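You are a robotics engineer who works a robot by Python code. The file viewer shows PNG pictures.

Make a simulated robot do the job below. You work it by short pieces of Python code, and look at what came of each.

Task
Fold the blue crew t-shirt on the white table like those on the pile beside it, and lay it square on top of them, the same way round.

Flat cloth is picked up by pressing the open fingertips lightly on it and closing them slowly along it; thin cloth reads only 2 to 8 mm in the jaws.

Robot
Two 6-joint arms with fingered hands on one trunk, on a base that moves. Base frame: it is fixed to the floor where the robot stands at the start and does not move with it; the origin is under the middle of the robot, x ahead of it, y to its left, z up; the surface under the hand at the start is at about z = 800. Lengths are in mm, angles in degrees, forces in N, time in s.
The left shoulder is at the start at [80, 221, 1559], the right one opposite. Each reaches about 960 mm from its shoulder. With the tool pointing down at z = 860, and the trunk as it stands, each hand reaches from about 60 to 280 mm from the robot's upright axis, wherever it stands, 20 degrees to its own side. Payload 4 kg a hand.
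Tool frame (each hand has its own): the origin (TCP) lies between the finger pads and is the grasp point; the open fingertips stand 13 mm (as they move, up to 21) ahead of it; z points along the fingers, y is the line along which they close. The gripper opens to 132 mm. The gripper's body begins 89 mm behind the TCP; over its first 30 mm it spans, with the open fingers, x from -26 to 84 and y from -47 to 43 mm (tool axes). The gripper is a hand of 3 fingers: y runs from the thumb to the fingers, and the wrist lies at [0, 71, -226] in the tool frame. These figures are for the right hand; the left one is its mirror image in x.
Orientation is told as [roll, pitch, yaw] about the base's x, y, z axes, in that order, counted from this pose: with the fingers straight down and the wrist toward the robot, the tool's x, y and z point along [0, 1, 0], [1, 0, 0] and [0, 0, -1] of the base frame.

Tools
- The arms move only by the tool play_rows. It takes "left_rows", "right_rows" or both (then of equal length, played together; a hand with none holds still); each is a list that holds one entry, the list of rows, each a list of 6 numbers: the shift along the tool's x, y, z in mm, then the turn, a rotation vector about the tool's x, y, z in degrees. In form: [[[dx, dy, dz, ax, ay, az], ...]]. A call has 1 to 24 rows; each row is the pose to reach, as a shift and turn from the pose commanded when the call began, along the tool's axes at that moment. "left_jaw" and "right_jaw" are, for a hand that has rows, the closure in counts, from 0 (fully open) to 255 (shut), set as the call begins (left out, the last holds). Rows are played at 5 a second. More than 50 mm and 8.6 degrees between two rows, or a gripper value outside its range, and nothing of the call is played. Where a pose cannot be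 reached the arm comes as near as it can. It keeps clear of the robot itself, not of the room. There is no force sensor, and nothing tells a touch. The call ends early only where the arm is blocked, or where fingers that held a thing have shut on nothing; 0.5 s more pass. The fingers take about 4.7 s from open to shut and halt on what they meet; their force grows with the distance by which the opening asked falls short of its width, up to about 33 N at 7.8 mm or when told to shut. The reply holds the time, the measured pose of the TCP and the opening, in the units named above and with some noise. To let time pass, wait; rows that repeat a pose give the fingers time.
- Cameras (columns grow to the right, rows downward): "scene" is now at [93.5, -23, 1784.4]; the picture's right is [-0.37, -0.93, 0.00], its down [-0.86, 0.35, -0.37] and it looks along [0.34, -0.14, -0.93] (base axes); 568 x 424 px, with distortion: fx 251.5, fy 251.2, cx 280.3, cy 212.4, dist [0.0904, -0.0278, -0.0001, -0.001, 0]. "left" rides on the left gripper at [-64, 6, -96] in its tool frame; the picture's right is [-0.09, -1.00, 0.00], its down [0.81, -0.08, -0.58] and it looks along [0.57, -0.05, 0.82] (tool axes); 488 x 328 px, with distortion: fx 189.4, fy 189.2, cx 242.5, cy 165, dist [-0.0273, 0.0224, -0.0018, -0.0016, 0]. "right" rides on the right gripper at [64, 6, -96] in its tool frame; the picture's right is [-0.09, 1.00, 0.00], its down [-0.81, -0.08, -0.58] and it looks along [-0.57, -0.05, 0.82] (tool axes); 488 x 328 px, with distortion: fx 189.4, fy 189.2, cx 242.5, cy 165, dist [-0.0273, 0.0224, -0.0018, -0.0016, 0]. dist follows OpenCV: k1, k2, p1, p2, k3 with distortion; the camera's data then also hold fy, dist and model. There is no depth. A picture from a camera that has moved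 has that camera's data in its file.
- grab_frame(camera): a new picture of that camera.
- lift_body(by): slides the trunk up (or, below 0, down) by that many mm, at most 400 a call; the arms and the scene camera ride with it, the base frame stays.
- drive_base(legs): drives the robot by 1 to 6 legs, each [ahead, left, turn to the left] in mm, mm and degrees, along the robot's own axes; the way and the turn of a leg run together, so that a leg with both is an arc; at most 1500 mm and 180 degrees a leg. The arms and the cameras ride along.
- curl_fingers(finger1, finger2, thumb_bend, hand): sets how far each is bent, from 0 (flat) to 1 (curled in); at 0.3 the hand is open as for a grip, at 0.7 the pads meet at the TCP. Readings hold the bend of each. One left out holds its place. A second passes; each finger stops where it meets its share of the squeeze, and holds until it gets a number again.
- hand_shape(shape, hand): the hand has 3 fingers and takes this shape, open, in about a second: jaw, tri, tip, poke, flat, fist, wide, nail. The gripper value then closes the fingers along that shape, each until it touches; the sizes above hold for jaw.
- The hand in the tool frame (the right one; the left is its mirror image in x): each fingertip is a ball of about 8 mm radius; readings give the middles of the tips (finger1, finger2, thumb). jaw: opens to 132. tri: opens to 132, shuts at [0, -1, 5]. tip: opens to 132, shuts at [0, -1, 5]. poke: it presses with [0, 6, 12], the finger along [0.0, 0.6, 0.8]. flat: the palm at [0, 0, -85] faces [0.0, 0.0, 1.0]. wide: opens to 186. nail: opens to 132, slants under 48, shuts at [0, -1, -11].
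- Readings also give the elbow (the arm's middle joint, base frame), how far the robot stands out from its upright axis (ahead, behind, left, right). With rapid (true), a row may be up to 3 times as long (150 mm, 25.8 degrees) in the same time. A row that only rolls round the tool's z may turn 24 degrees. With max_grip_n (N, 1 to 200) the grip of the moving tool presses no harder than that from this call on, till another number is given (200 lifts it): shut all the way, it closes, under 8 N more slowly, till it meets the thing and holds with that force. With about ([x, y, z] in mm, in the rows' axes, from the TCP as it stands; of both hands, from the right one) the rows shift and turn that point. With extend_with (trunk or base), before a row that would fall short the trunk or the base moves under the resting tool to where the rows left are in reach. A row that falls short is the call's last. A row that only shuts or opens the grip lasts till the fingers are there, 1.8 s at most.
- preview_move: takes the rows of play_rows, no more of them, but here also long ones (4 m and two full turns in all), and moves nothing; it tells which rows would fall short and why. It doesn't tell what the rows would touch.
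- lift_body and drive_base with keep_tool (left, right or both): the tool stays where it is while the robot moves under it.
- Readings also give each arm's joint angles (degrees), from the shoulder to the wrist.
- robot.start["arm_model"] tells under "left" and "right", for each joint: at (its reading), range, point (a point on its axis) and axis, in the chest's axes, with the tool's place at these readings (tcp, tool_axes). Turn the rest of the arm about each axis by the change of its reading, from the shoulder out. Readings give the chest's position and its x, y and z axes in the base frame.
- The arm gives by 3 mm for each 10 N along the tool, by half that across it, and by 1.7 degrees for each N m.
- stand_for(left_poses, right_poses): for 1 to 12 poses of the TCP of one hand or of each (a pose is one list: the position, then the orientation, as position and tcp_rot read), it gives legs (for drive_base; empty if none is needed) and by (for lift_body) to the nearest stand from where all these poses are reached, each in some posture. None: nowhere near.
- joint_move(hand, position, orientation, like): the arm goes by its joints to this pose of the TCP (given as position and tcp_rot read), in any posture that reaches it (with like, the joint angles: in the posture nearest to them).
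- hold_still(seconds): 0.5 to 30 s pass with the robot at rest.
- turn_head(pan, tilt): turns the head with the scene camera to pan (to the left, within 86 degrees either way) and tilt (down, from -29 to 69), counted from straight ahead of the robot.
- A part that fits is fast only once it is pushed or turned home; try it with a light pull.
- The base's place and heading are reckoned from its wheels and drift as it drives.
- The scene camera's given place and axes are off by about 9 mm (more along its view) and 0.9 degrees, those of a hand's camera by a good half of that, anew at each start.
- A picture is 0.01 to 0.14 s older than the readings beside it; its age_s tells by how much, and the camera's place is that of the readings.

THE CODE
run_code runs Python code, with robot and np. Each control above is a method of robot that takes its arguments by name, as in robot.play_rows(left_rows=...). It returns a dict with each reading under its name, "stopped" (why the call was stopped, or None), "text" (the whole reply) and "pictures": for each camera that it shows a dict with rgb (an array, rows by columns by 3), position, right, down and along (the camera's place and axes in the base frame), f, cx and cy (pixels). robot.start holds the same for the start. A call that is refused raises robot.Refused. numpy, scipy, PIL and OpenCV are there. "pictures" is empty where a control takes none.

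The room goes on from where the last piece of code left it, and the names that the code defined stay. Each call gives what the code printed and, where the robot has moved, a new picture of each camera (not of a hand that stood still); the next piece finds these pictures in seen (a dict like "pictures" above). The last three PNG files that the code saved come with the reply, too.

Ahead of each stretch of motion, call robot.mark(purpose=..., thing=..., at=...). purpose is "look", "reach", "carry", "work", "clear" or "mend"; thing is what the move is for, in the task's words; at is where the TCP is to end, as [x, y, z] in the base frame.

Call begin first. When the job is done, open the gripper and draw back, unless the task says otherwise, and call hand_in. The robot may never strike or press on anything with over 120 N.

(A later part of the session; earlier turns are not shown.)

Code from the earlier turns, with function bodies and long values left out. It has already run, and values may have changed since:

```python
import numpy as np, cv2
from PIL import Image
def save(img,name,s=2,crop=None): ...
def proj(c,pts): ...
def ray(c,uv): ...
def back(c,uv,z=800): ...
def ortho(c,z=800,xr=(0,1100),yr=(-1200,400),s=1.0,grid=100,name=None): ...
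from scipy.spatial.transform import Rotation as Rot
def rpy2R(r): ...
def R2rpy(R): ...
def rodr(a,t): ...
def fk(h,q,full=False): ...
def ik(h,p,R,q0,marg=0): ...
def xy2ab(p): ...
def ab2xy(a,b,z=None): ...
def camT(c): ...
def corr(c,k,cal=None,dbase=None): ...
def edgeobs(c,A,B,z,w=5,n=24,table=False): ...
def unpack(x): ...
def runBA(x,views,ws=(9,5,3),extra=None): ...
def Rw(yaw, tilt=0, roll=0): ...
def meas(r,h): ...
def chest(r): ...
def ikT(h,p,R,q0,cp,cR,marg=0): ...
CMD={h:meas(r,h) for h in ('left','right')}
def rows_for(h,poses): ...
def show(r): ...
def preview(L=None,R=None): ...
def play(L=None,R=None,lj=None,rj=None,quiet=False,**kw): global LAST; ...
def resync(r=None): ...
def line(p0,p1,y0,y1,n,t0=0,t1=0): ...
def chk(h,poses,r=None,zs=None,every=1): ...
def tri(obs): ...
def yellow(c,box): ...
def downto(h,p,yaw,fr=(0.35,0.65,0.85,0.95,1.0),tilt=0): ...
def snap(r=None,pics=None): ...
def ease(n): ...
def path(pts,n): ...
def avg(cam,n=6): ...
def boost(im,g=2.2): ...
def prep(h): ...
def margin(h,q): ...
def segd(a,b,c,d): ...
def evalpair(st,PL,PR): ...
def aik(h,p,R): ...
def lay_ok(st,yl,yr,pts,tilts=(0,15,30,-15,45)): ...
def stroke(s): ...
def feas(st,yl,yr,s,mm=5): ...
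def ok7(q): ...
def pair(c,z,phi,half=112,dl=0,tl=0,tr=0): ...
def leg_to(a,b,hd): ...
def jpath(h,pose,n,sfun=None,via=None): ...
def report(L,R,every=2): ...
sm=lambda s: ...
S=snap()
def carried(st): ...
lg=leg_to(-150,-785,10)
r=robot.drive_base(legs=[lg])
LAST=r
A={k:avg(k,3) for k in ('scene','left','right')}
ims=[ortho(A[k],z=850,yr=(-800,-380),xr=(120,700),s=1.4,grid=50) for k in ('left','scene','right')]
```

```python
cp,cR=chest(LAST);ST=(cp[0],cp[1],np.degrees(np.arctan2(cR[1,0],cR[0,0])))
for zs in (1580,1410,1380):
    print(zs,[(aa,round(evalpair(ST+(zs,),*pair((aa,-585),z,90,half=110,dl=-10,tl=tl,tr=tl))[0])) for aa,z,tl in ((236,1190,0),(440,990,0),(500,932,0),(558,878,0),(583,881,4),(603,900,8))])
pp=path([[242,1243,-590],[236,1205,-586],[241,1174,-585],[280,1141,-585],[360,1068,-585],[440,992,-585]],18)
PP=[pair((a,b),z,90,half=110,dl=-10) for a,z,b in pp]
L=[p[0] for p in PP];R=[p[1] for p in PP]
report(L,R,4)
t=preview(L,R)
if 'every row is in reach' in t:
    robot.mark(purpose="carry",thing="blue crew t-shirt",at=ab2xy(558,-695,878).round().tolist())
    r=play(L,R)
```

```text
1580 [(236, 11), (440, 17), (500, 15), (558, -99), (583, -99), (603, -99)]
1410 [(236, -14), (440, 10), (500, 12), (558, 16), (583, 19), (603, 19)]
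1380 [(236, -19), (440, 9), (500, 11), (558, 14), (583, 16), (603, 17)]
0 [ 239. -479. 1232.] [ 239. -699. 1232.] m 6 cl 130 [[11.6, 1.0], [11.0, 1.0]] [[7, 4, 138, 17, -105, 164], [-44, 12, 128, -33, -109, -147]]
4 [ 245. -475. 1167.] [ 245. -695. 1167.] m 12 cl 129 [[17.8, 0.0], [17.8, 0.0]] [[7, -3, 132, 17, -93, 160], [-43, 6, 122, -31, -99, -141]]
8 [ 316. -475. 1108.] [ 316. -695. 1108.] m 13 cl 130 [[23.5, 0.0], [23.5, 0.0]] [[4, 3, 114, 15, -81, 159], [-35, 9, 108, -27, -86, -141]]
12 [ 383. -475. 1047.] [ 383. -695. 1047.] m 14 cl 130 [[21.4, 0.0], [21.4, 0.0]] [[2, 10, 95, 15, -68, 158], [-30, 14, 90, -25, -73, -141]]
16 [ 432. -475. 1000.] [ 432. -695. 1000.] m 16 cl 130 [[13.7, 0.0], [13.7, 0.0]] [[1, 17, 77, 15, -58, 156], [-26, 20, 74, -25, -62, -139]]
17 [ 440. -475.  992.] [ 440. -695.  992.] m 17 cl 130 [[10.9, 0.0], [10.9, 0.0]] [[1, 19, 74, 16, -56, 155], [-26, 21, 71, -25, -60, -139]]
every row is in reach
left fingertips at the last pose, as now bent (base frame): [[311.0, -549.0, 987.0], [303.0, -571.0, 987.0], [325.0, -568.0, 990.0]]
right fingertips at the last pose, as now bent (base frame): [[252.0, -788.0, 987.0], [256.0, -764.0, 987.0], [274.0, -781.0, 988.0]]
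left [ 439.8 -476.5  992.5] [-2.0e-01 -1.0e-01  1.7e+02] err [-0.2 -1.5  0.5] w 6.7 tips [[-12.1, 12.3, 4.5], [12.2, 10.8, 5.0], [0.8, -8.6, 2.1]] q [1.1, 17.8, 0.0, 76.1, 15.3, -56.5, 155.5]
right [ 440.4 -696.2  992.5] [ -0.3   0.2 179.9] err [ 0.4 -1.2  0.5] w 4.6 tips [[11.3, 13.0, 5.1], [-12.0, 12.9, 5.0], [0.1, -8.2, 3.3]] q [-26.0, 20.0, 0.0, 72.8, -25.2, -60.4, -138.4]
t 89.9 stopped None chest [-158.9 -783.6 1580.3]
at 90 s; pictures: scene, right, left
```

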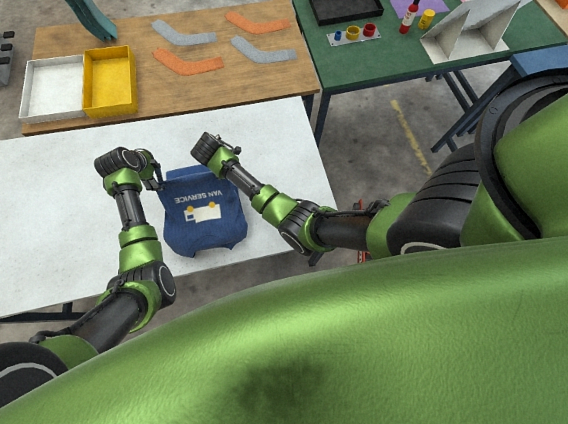

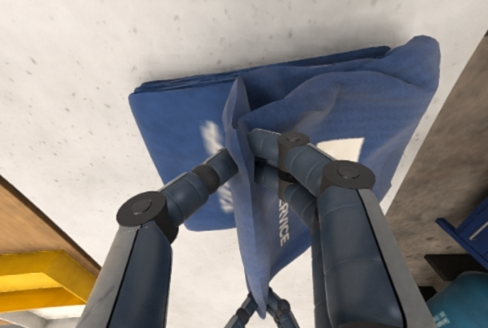

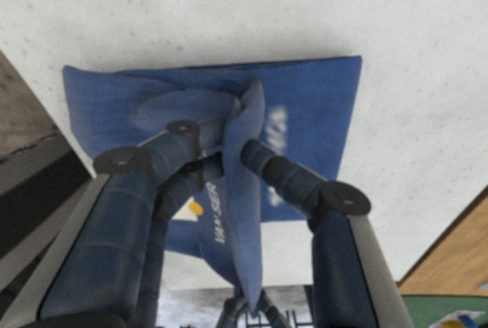

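```python
S=snap()
ims=[ortho(S[k],z=860,yr=(-800,-380),xr=(120,700),s=1.4,grid=50) for k in ('left','scene','right')]
Image.fromarray(np.hstack(ims)).save('o2.png')
save(boost(np.hstack([S['left']['rgb'][0:260,100:400],S['right']['rgb'][0:260,90:390]]),1.3),'r.png',3)
save(boost(S['scene']['rgb'],1.4),'s.png',6,crop=(110,130,320,290))
```

```text
at 90 s; pictures: o2.png, r.png, s.png
```

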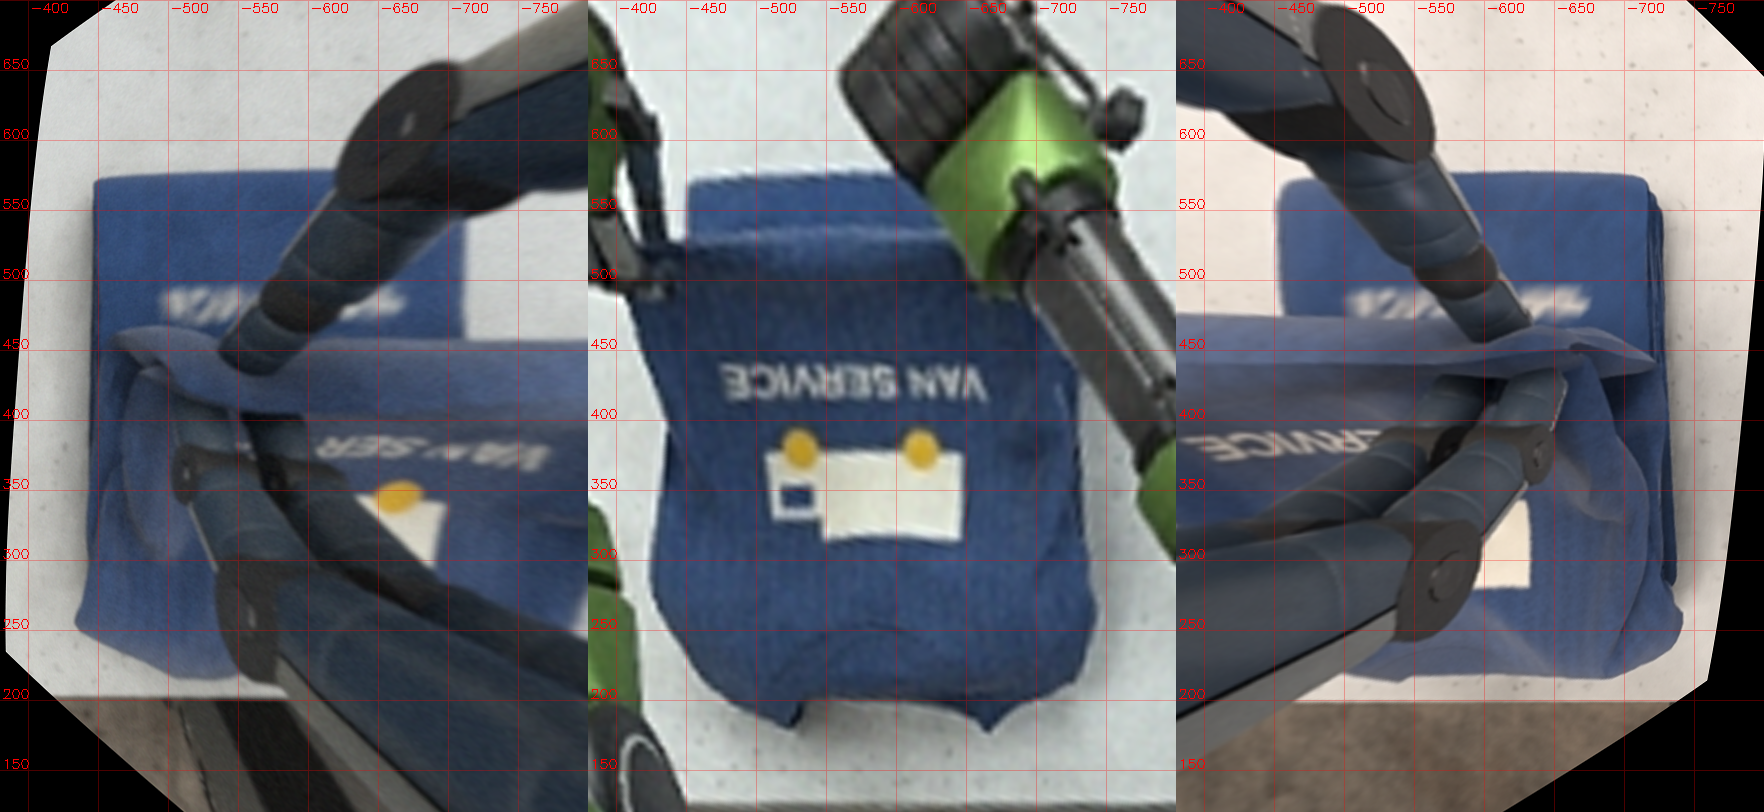

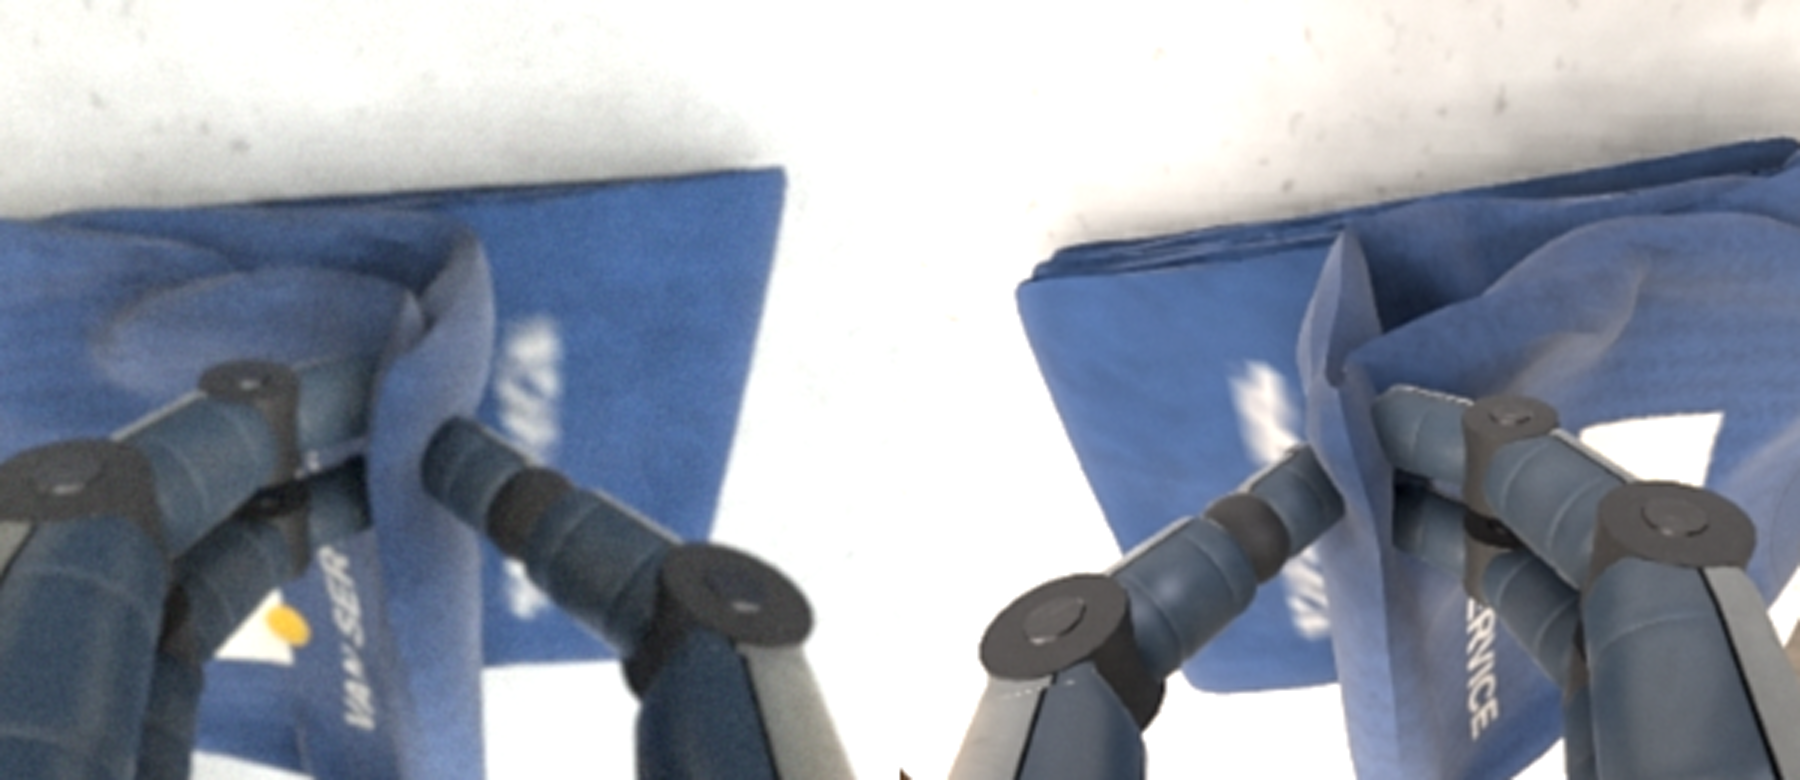

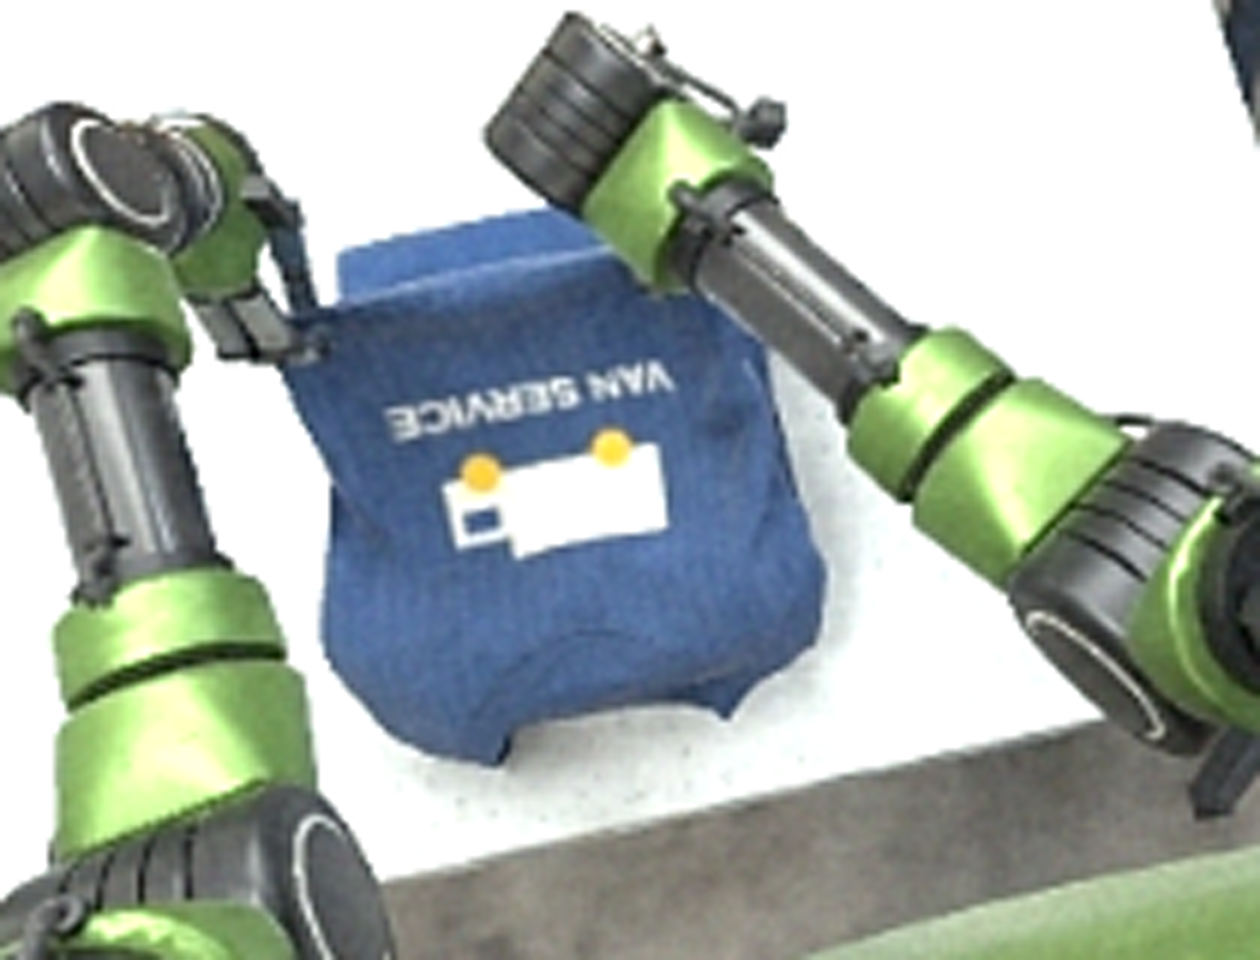

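```python
robot.mark(purpose="carry",thing="blue crew t-shirt",at=ab2xy(560,-695,880).round().tolist())
r=robot.lift_body(by=-175,keep_tool="both");LAST=r;show(r);resync()
a0,z0=(CMD['left'][0]+CMD['right'][0])[[0,2]]/2
pp=path([[a0,z0,0],[500,937,0],[540,900,-2],[560,881,-4]],10)
PP=[pair((a,-585),z,90,half=110,dl=-10,tl=t_,tr=t_) for a,z,t_ in pp]
L=[p[0] for p in PP];R=[p[1] for p in PP]
report(L,R,4)
t=preview(L,R)
if 'every row is in reach' in t and not r['stopped']:
    r=play(L,R)
```

```text
left [ 440.3 -476.7  993. ] [-2.000e-01 -1.000e-01  1.699e+02] err [ 0.3 -1.7  1. ] w 6.7 tips [[-12.1, 12.3, 4.5], [12.2, 10.8, 5.0], [0.8, -8.6, 2.1]] q [1.1, 23.1, 0.0, 98.0, 12.7, -83.0, 162.4]
right [ 439.8 -695.8  992.7] [ -0.2   0.2 180. ] err [-0.2 -0.8  0.7] w 4.6 tips [[11.3, 13.0, 5.1], [-12.0, 12.9, 5.0], [0.1, -8.2, 3.3]] q [-26.1, 24.8, 0.0, 95.2, -21.8, -85.5, -149.7]
t 93.1 stopped None chest [-159.3 -783.7 1406. ]
0 [ 448. -475.  986.] [ 448. -695.  986.] m 10 cl 130 [[10.6, 0.2], [10.6, 0.3]] [[1, 24, 94, 13, -81, 162], [-25, 26, 92, -21, -83, -150]]
4 [ 500. -475.  937.] [ 500. -695.  937.] m 12 cl 130 [[20.3, 0.0], [20.3, 0.0]] [[0, 30, 77, 13, -69, 160], [-22, 31, 75, -21, -72, -148]]
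8 [ 552. -475.  888.] [ 552. -695.  888.] m 15 cl 130 [[14.4, 1.0], [14.4, 1.0]] [[-1, 42, 48, 14, -55, 157], [-19, 41, 49, -19, -59, -146]]
9 [ 560. -475.  881.] [ 560. -695.  881.] m 15 cl 130 [[10.5, 0.9], [10.5, 0.9]] [[-1, 46, 40, 14, -52, 157], [-19, 44, 43, -19, -56, -146]]
every row is in reach
left fingertips at the last pose, as now bent (base frame): [[428.0, -575.0, 876.0], [419.0, -597.0, 876.0], [442.0, -594.0, 878.0]]
right fingertips at the last pose, as now bent (base frame): [[368.0, -815.0, 876.0], [373.0, -791.0, 876.0], [390.0, -808.0, 876.0]]
left [ 558.6 -474.4  883.1] [  0.6  -3.9 169.9] err [-1.4  0.6  2.1] w 7.0 tips [[-12.1, 12.3, 4.5], [12.2, 10.8, 5.0], [0.8, -8.6, 2.1]] q [-0.8, 44.3, 0.0, 43.6, 13.8, -54.1, 157.1]
right [ 559.  -694.6  882.5] [  0.   -4.2 179.9] err [-1.   0.4  1.5] w 4.6 tips [[11.3, 13.0, 5.1], [-12.0, 12.9, 5.0], [0.1, -8.2, 3.3]] q [-18.9, 43.5, 0.0, 45.1, -19.1, -57.5, -146.0]
t 95.6 stopped None chest [-161.4 -784.  1406.3]
at 96 s; pictures: scene, right, left
```

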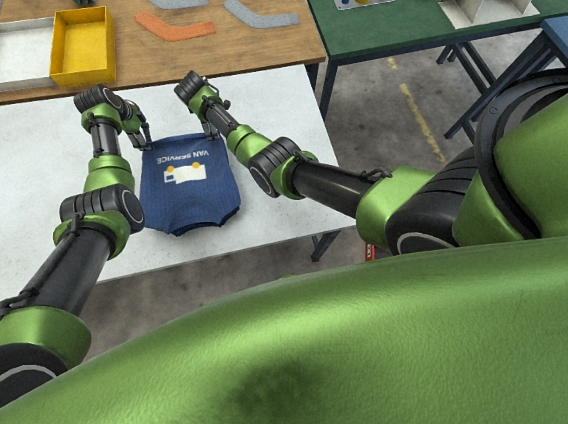

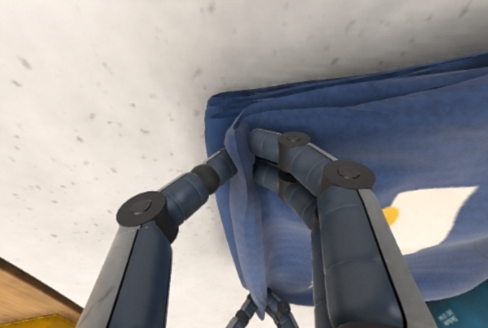

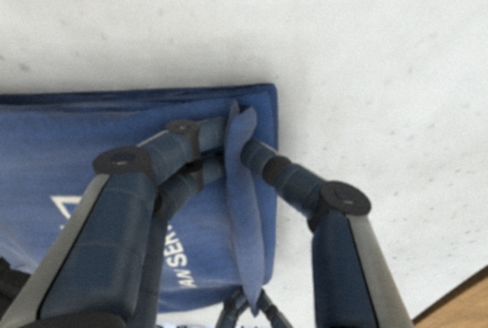

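```python
S=snap()
PILE=np.array([(576,-447),(582,-590),(580,-717),(480,-718),(268,-728),(243,-670),(225,-650),(237,-580),(218,-507),(262,-450)])
def overlay(c,z,s=1.8,yr=(-820,-360),xr=(140,680),g=1.2):
    im=ortho(dict(c,rgb=boost(c['rgb'],g)),z=z,yr=yr,xr=xr,s=s,grid=50)
    cv2.polylines(im,[np.round(np.stack([(yr[1]-PILE[:,1])*s,(xr[1]-PILE[:,0])*s],1)).astype(np.int32)],True,(255,255,0),1)
    return im
Image.fromarray(overlay(S['scene'],866)).save('o2.png')
save(boost(np.hstack([S['left']['rgb'],S['right']['rgb']]),1.2),'r.png',1.9)
save(boost(S['scene']['rgb'],1.4),'s.png',6,crop=(110,110,320,280))
```

```text
at 96 s; pictures: o2.png, r.png, s.png
```

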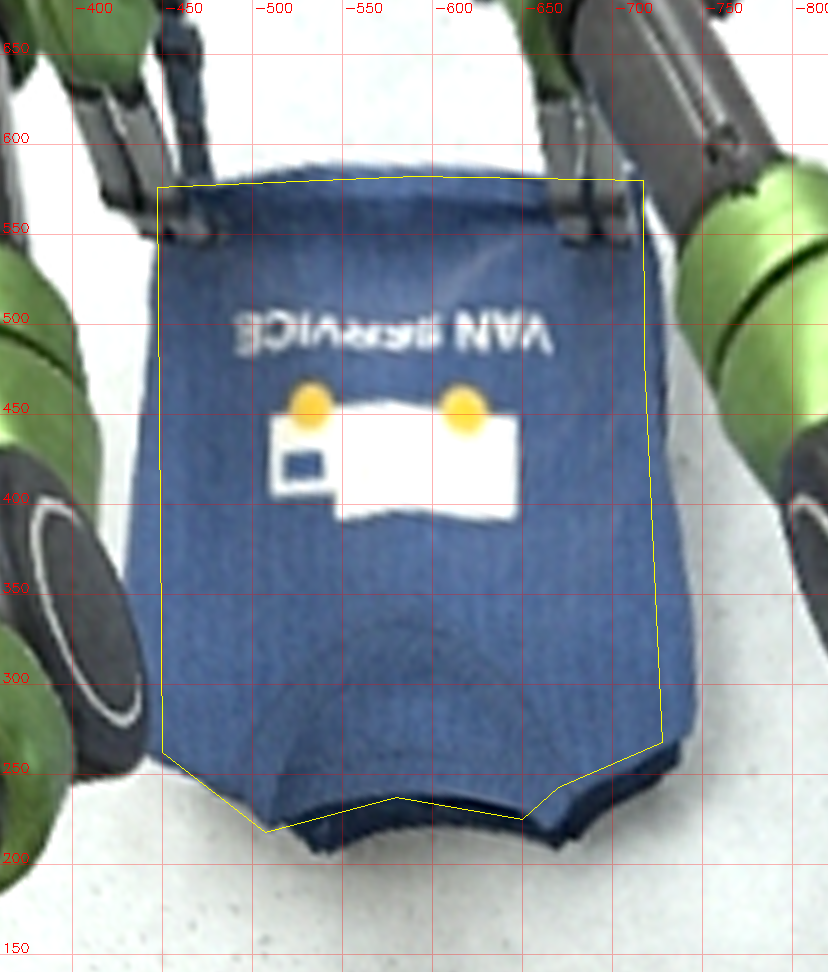

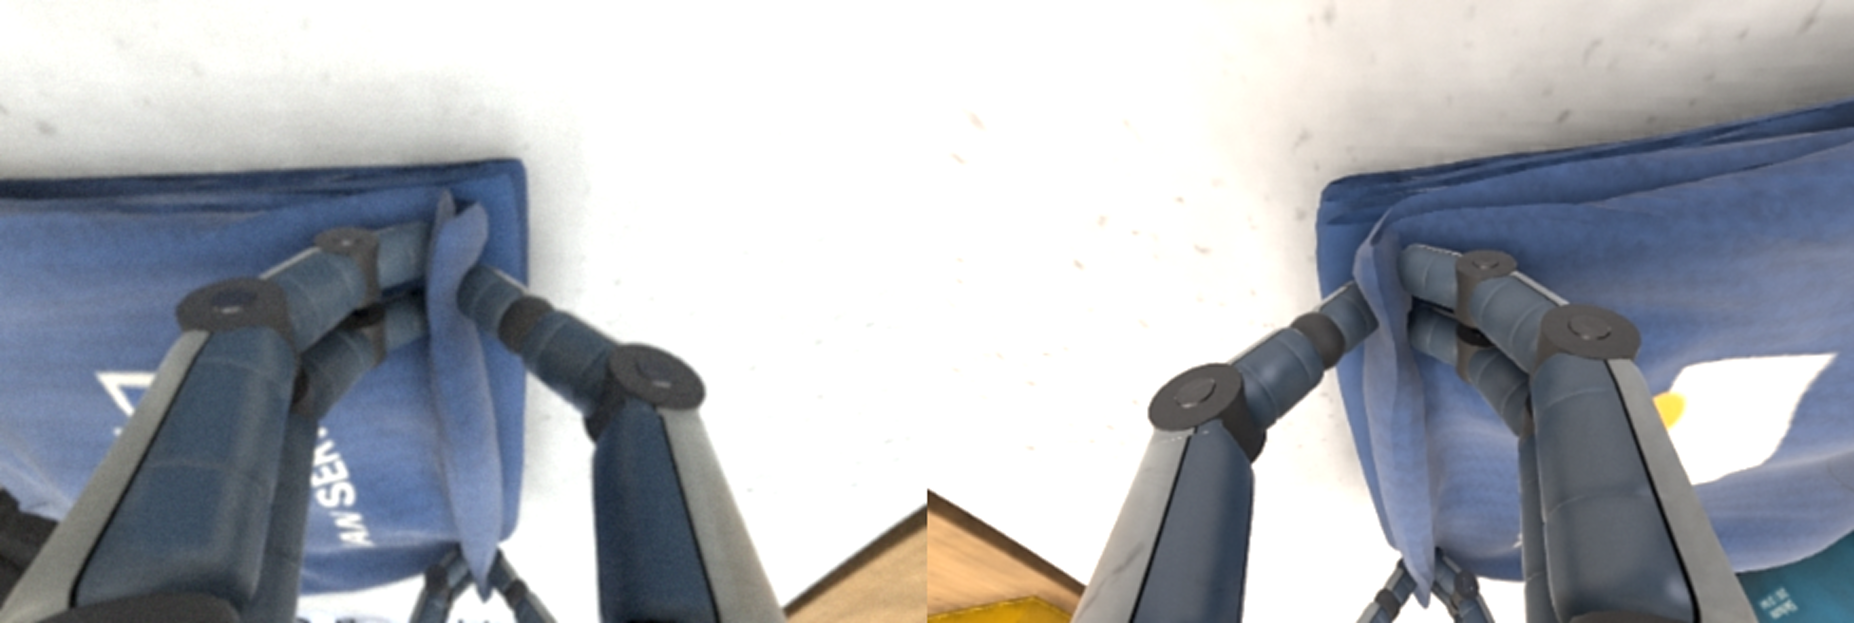

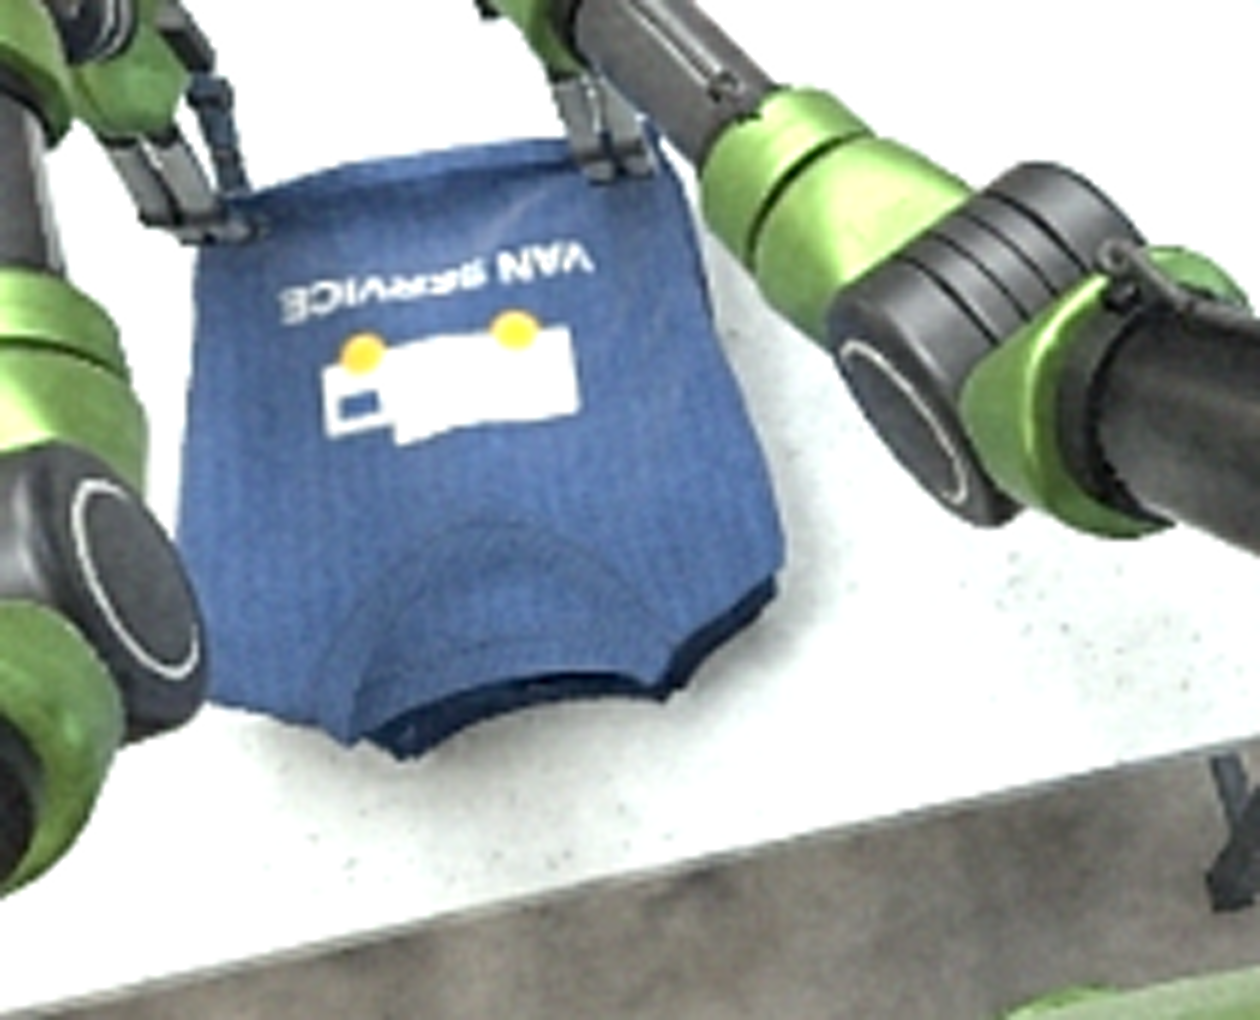

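```python
pp=[[560+24*s,882+3*s,-4+8*s,110] for s in np.arange(1,9)/8]+[[592,888,6,110],[598,897,7,110],[598,915,7,112],[585,945,5,118],[560,972,3,126],[527,993,1,134],[492,1008,0,141],[460,1017,0,146],[438,1022,0,149],[428,1024,0,150]]
PP=[pair((a,-585),z,90,half=hf,dl=-10,tl=t_,tr=t_) for a,z,t_,hf in pp]
L=[p[0] for p in PP];R=[p[1] for p in PP]
report(L,R,3)
t=preview(L,R)
if 'every row is in reach' in t:
    robot.mark(purpose="clear",thing="blue crew t-shirt",at=ab2xy(428,-735,1024).round().tolist())
    r=play(L,R,lj=140,rj=140)
```

```text
0 [ 563. -475.  882.] [ 563. -695.  882.] m 16 cl 130 [[3.3, 1.0], [3.3, 1.0]] [[-1, 46, 40, 15, -51, 156], [-19, 44, 42, -20, -55, -145]]
3 [ 572. -475.  884.] [ 572. -695.  884.] m 17 cl 130 [[3.0, 1.0], [3.0, 1.0]] [[-1, 45, 41, 16, -49, 155], [-19, 44, 43, -22, -53, -144]]
6 [ 581. -475.  885.] [ 581. -695.  885.] m 18 cl 130 [[3.0, 1.0], [3.0, 1.0]] [[-1, 44, 41, 17, -46, 154], [-19, 43, 44, -25, -50, -142]]
9 [ 598. -475.  897.] [ 598. -695.  897.] m 19 cl 130 [[10.8, 1.0], [10.8, 1.0]] [[-1, 45, 42, 18, -43, 153], [-19, 43, 44, -27, -48, -141]]
12 [ 560. -459.  972.] [ 560. -711.  972.] m 14 cl 162 [[37.7, 2.0], [37.7, 2.0]] [[1, 40, 64, 15, -64, 158], [-19, 38, 68, -20, -68, -151]]
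15 [ 460. -439. 1017.] [ 460. -731. 1017.] m 12 cl 201 [[33.6, 0.0], [33.6, 0.0]] [[5, 29, 92, 15, -84, 160], [-21, 27, 96, -19, -87, -155]]
17 [ 428. -435. 1024.] [ 428. -735. 1024.] m 12 cl 208 [[10.2, 0.0], [10.2, 0.0]] [[6, 25, 99, 16, -88, 160], [-23, 23, 103, -20, -91, -155]]
every row is in reach
left fingertips at the last pose, as now bent (base frame): [[309.0, -505.0, 1018.0], [300.0, -528.0, 1018.0], [322.0, -524.0, 1021.0]]
right fingertips at the last pose, as now bent (base frame): [[231.0, -823.0, 1019.0], [236.0, -799.0, 1019.0], [253.0, -816.0, 1020.0]]
left [ 427.6 -434.9 1023.3] [  0.   0. 170.] err [-0.4  0.1 -0.7] w 59.5 tips [[-12.3, 36.9, 5.1], [12.2, 37.1, 5.5], [-0.2, -39.3, 4.3]] q [6.2, 24.8, 0.0, 100.9, 16.0, -88.4, 159.6]
right [ 427.6 -734.5 1023.7] [ 2.000e-01 -1.000e-01  1.799e+02] err [-0.4  0.5 -0.3] w 59.8 tips [[11.9, 38.7, 5.5], [-11.4, 38.1, 4.6], [-0.3, -39.2, 3.5]] q [-23.2, 22.9, 0.0, 104.0, -20.3, -91.6, -154.6]
t 100.5 stopped None chest [-159.5 -783.7 1406.1]
at 100 s; pictures: scene, right, left
```

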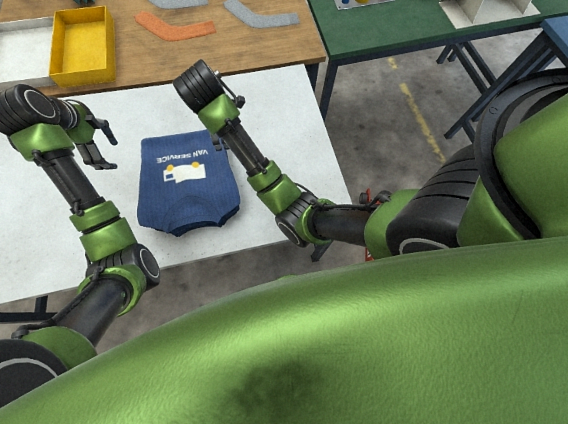

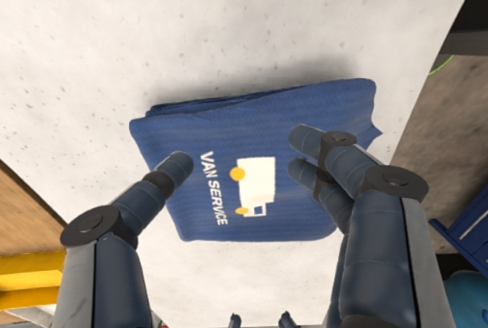

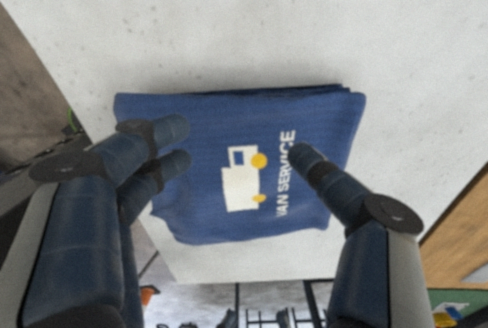

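```python
A={k:avg(k,3) for k in ('scene','left','right')}
Image.fromarray(np.hstack([overlay(A[k],868,s=1.35) for k in ('left','scene','right')])).save('o2.png')
save(boost(np.hstack([A['left']['rgb'],A['right']['rgb']]),1.2),'r.png',1.9)
save(boost(A['scene']['rgb'],1.4),'s.png',7,crop=(110,110,290,260))
```

```text
at 100 s; pictures: o2.png, r.png, s.png
```

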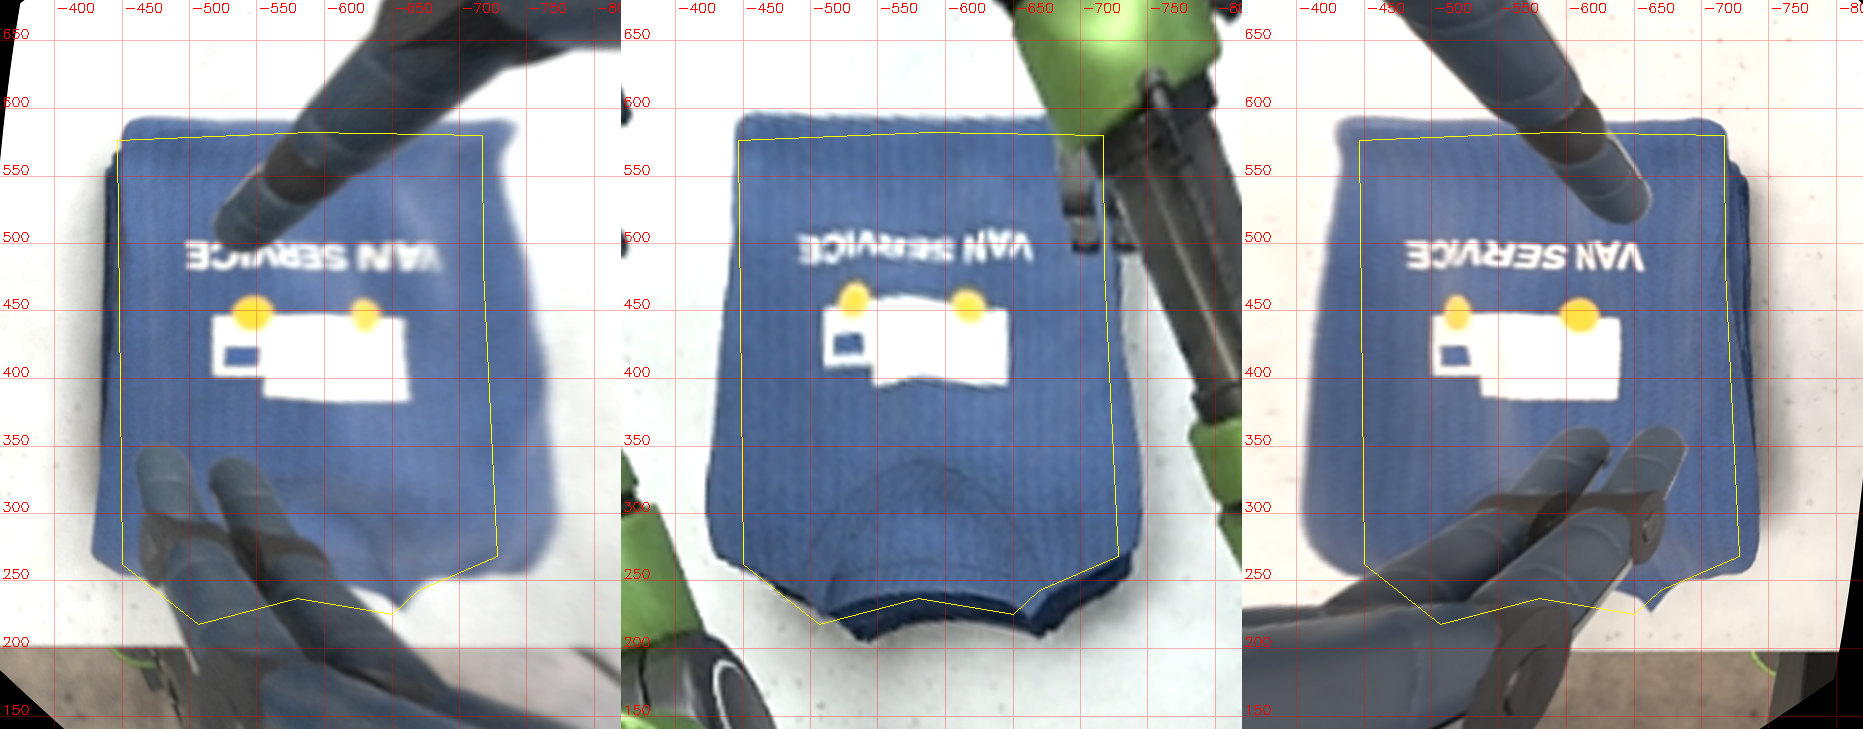

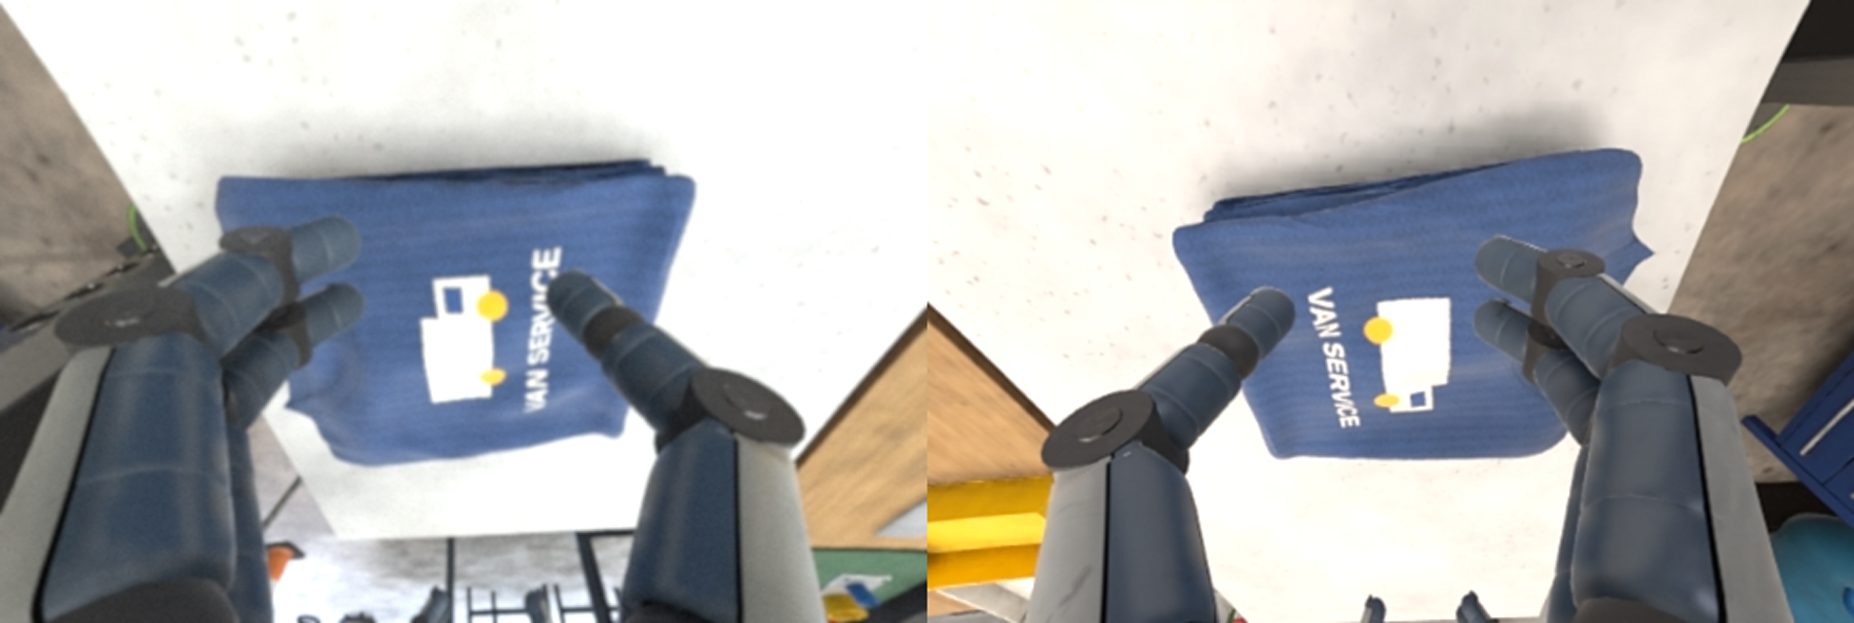

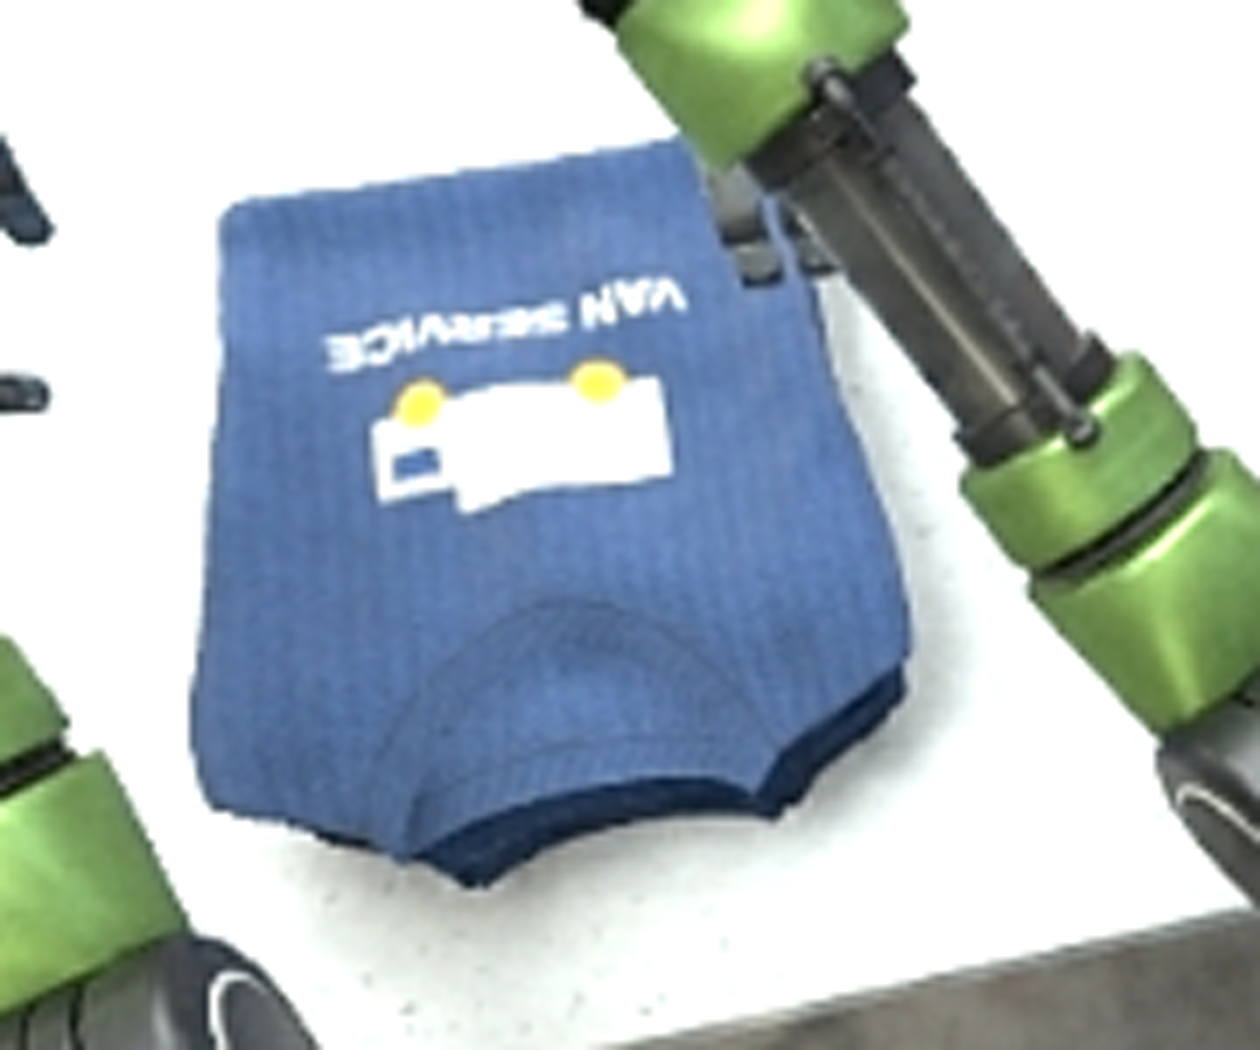

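Request:
hand_in()

```text
Handed in.
```

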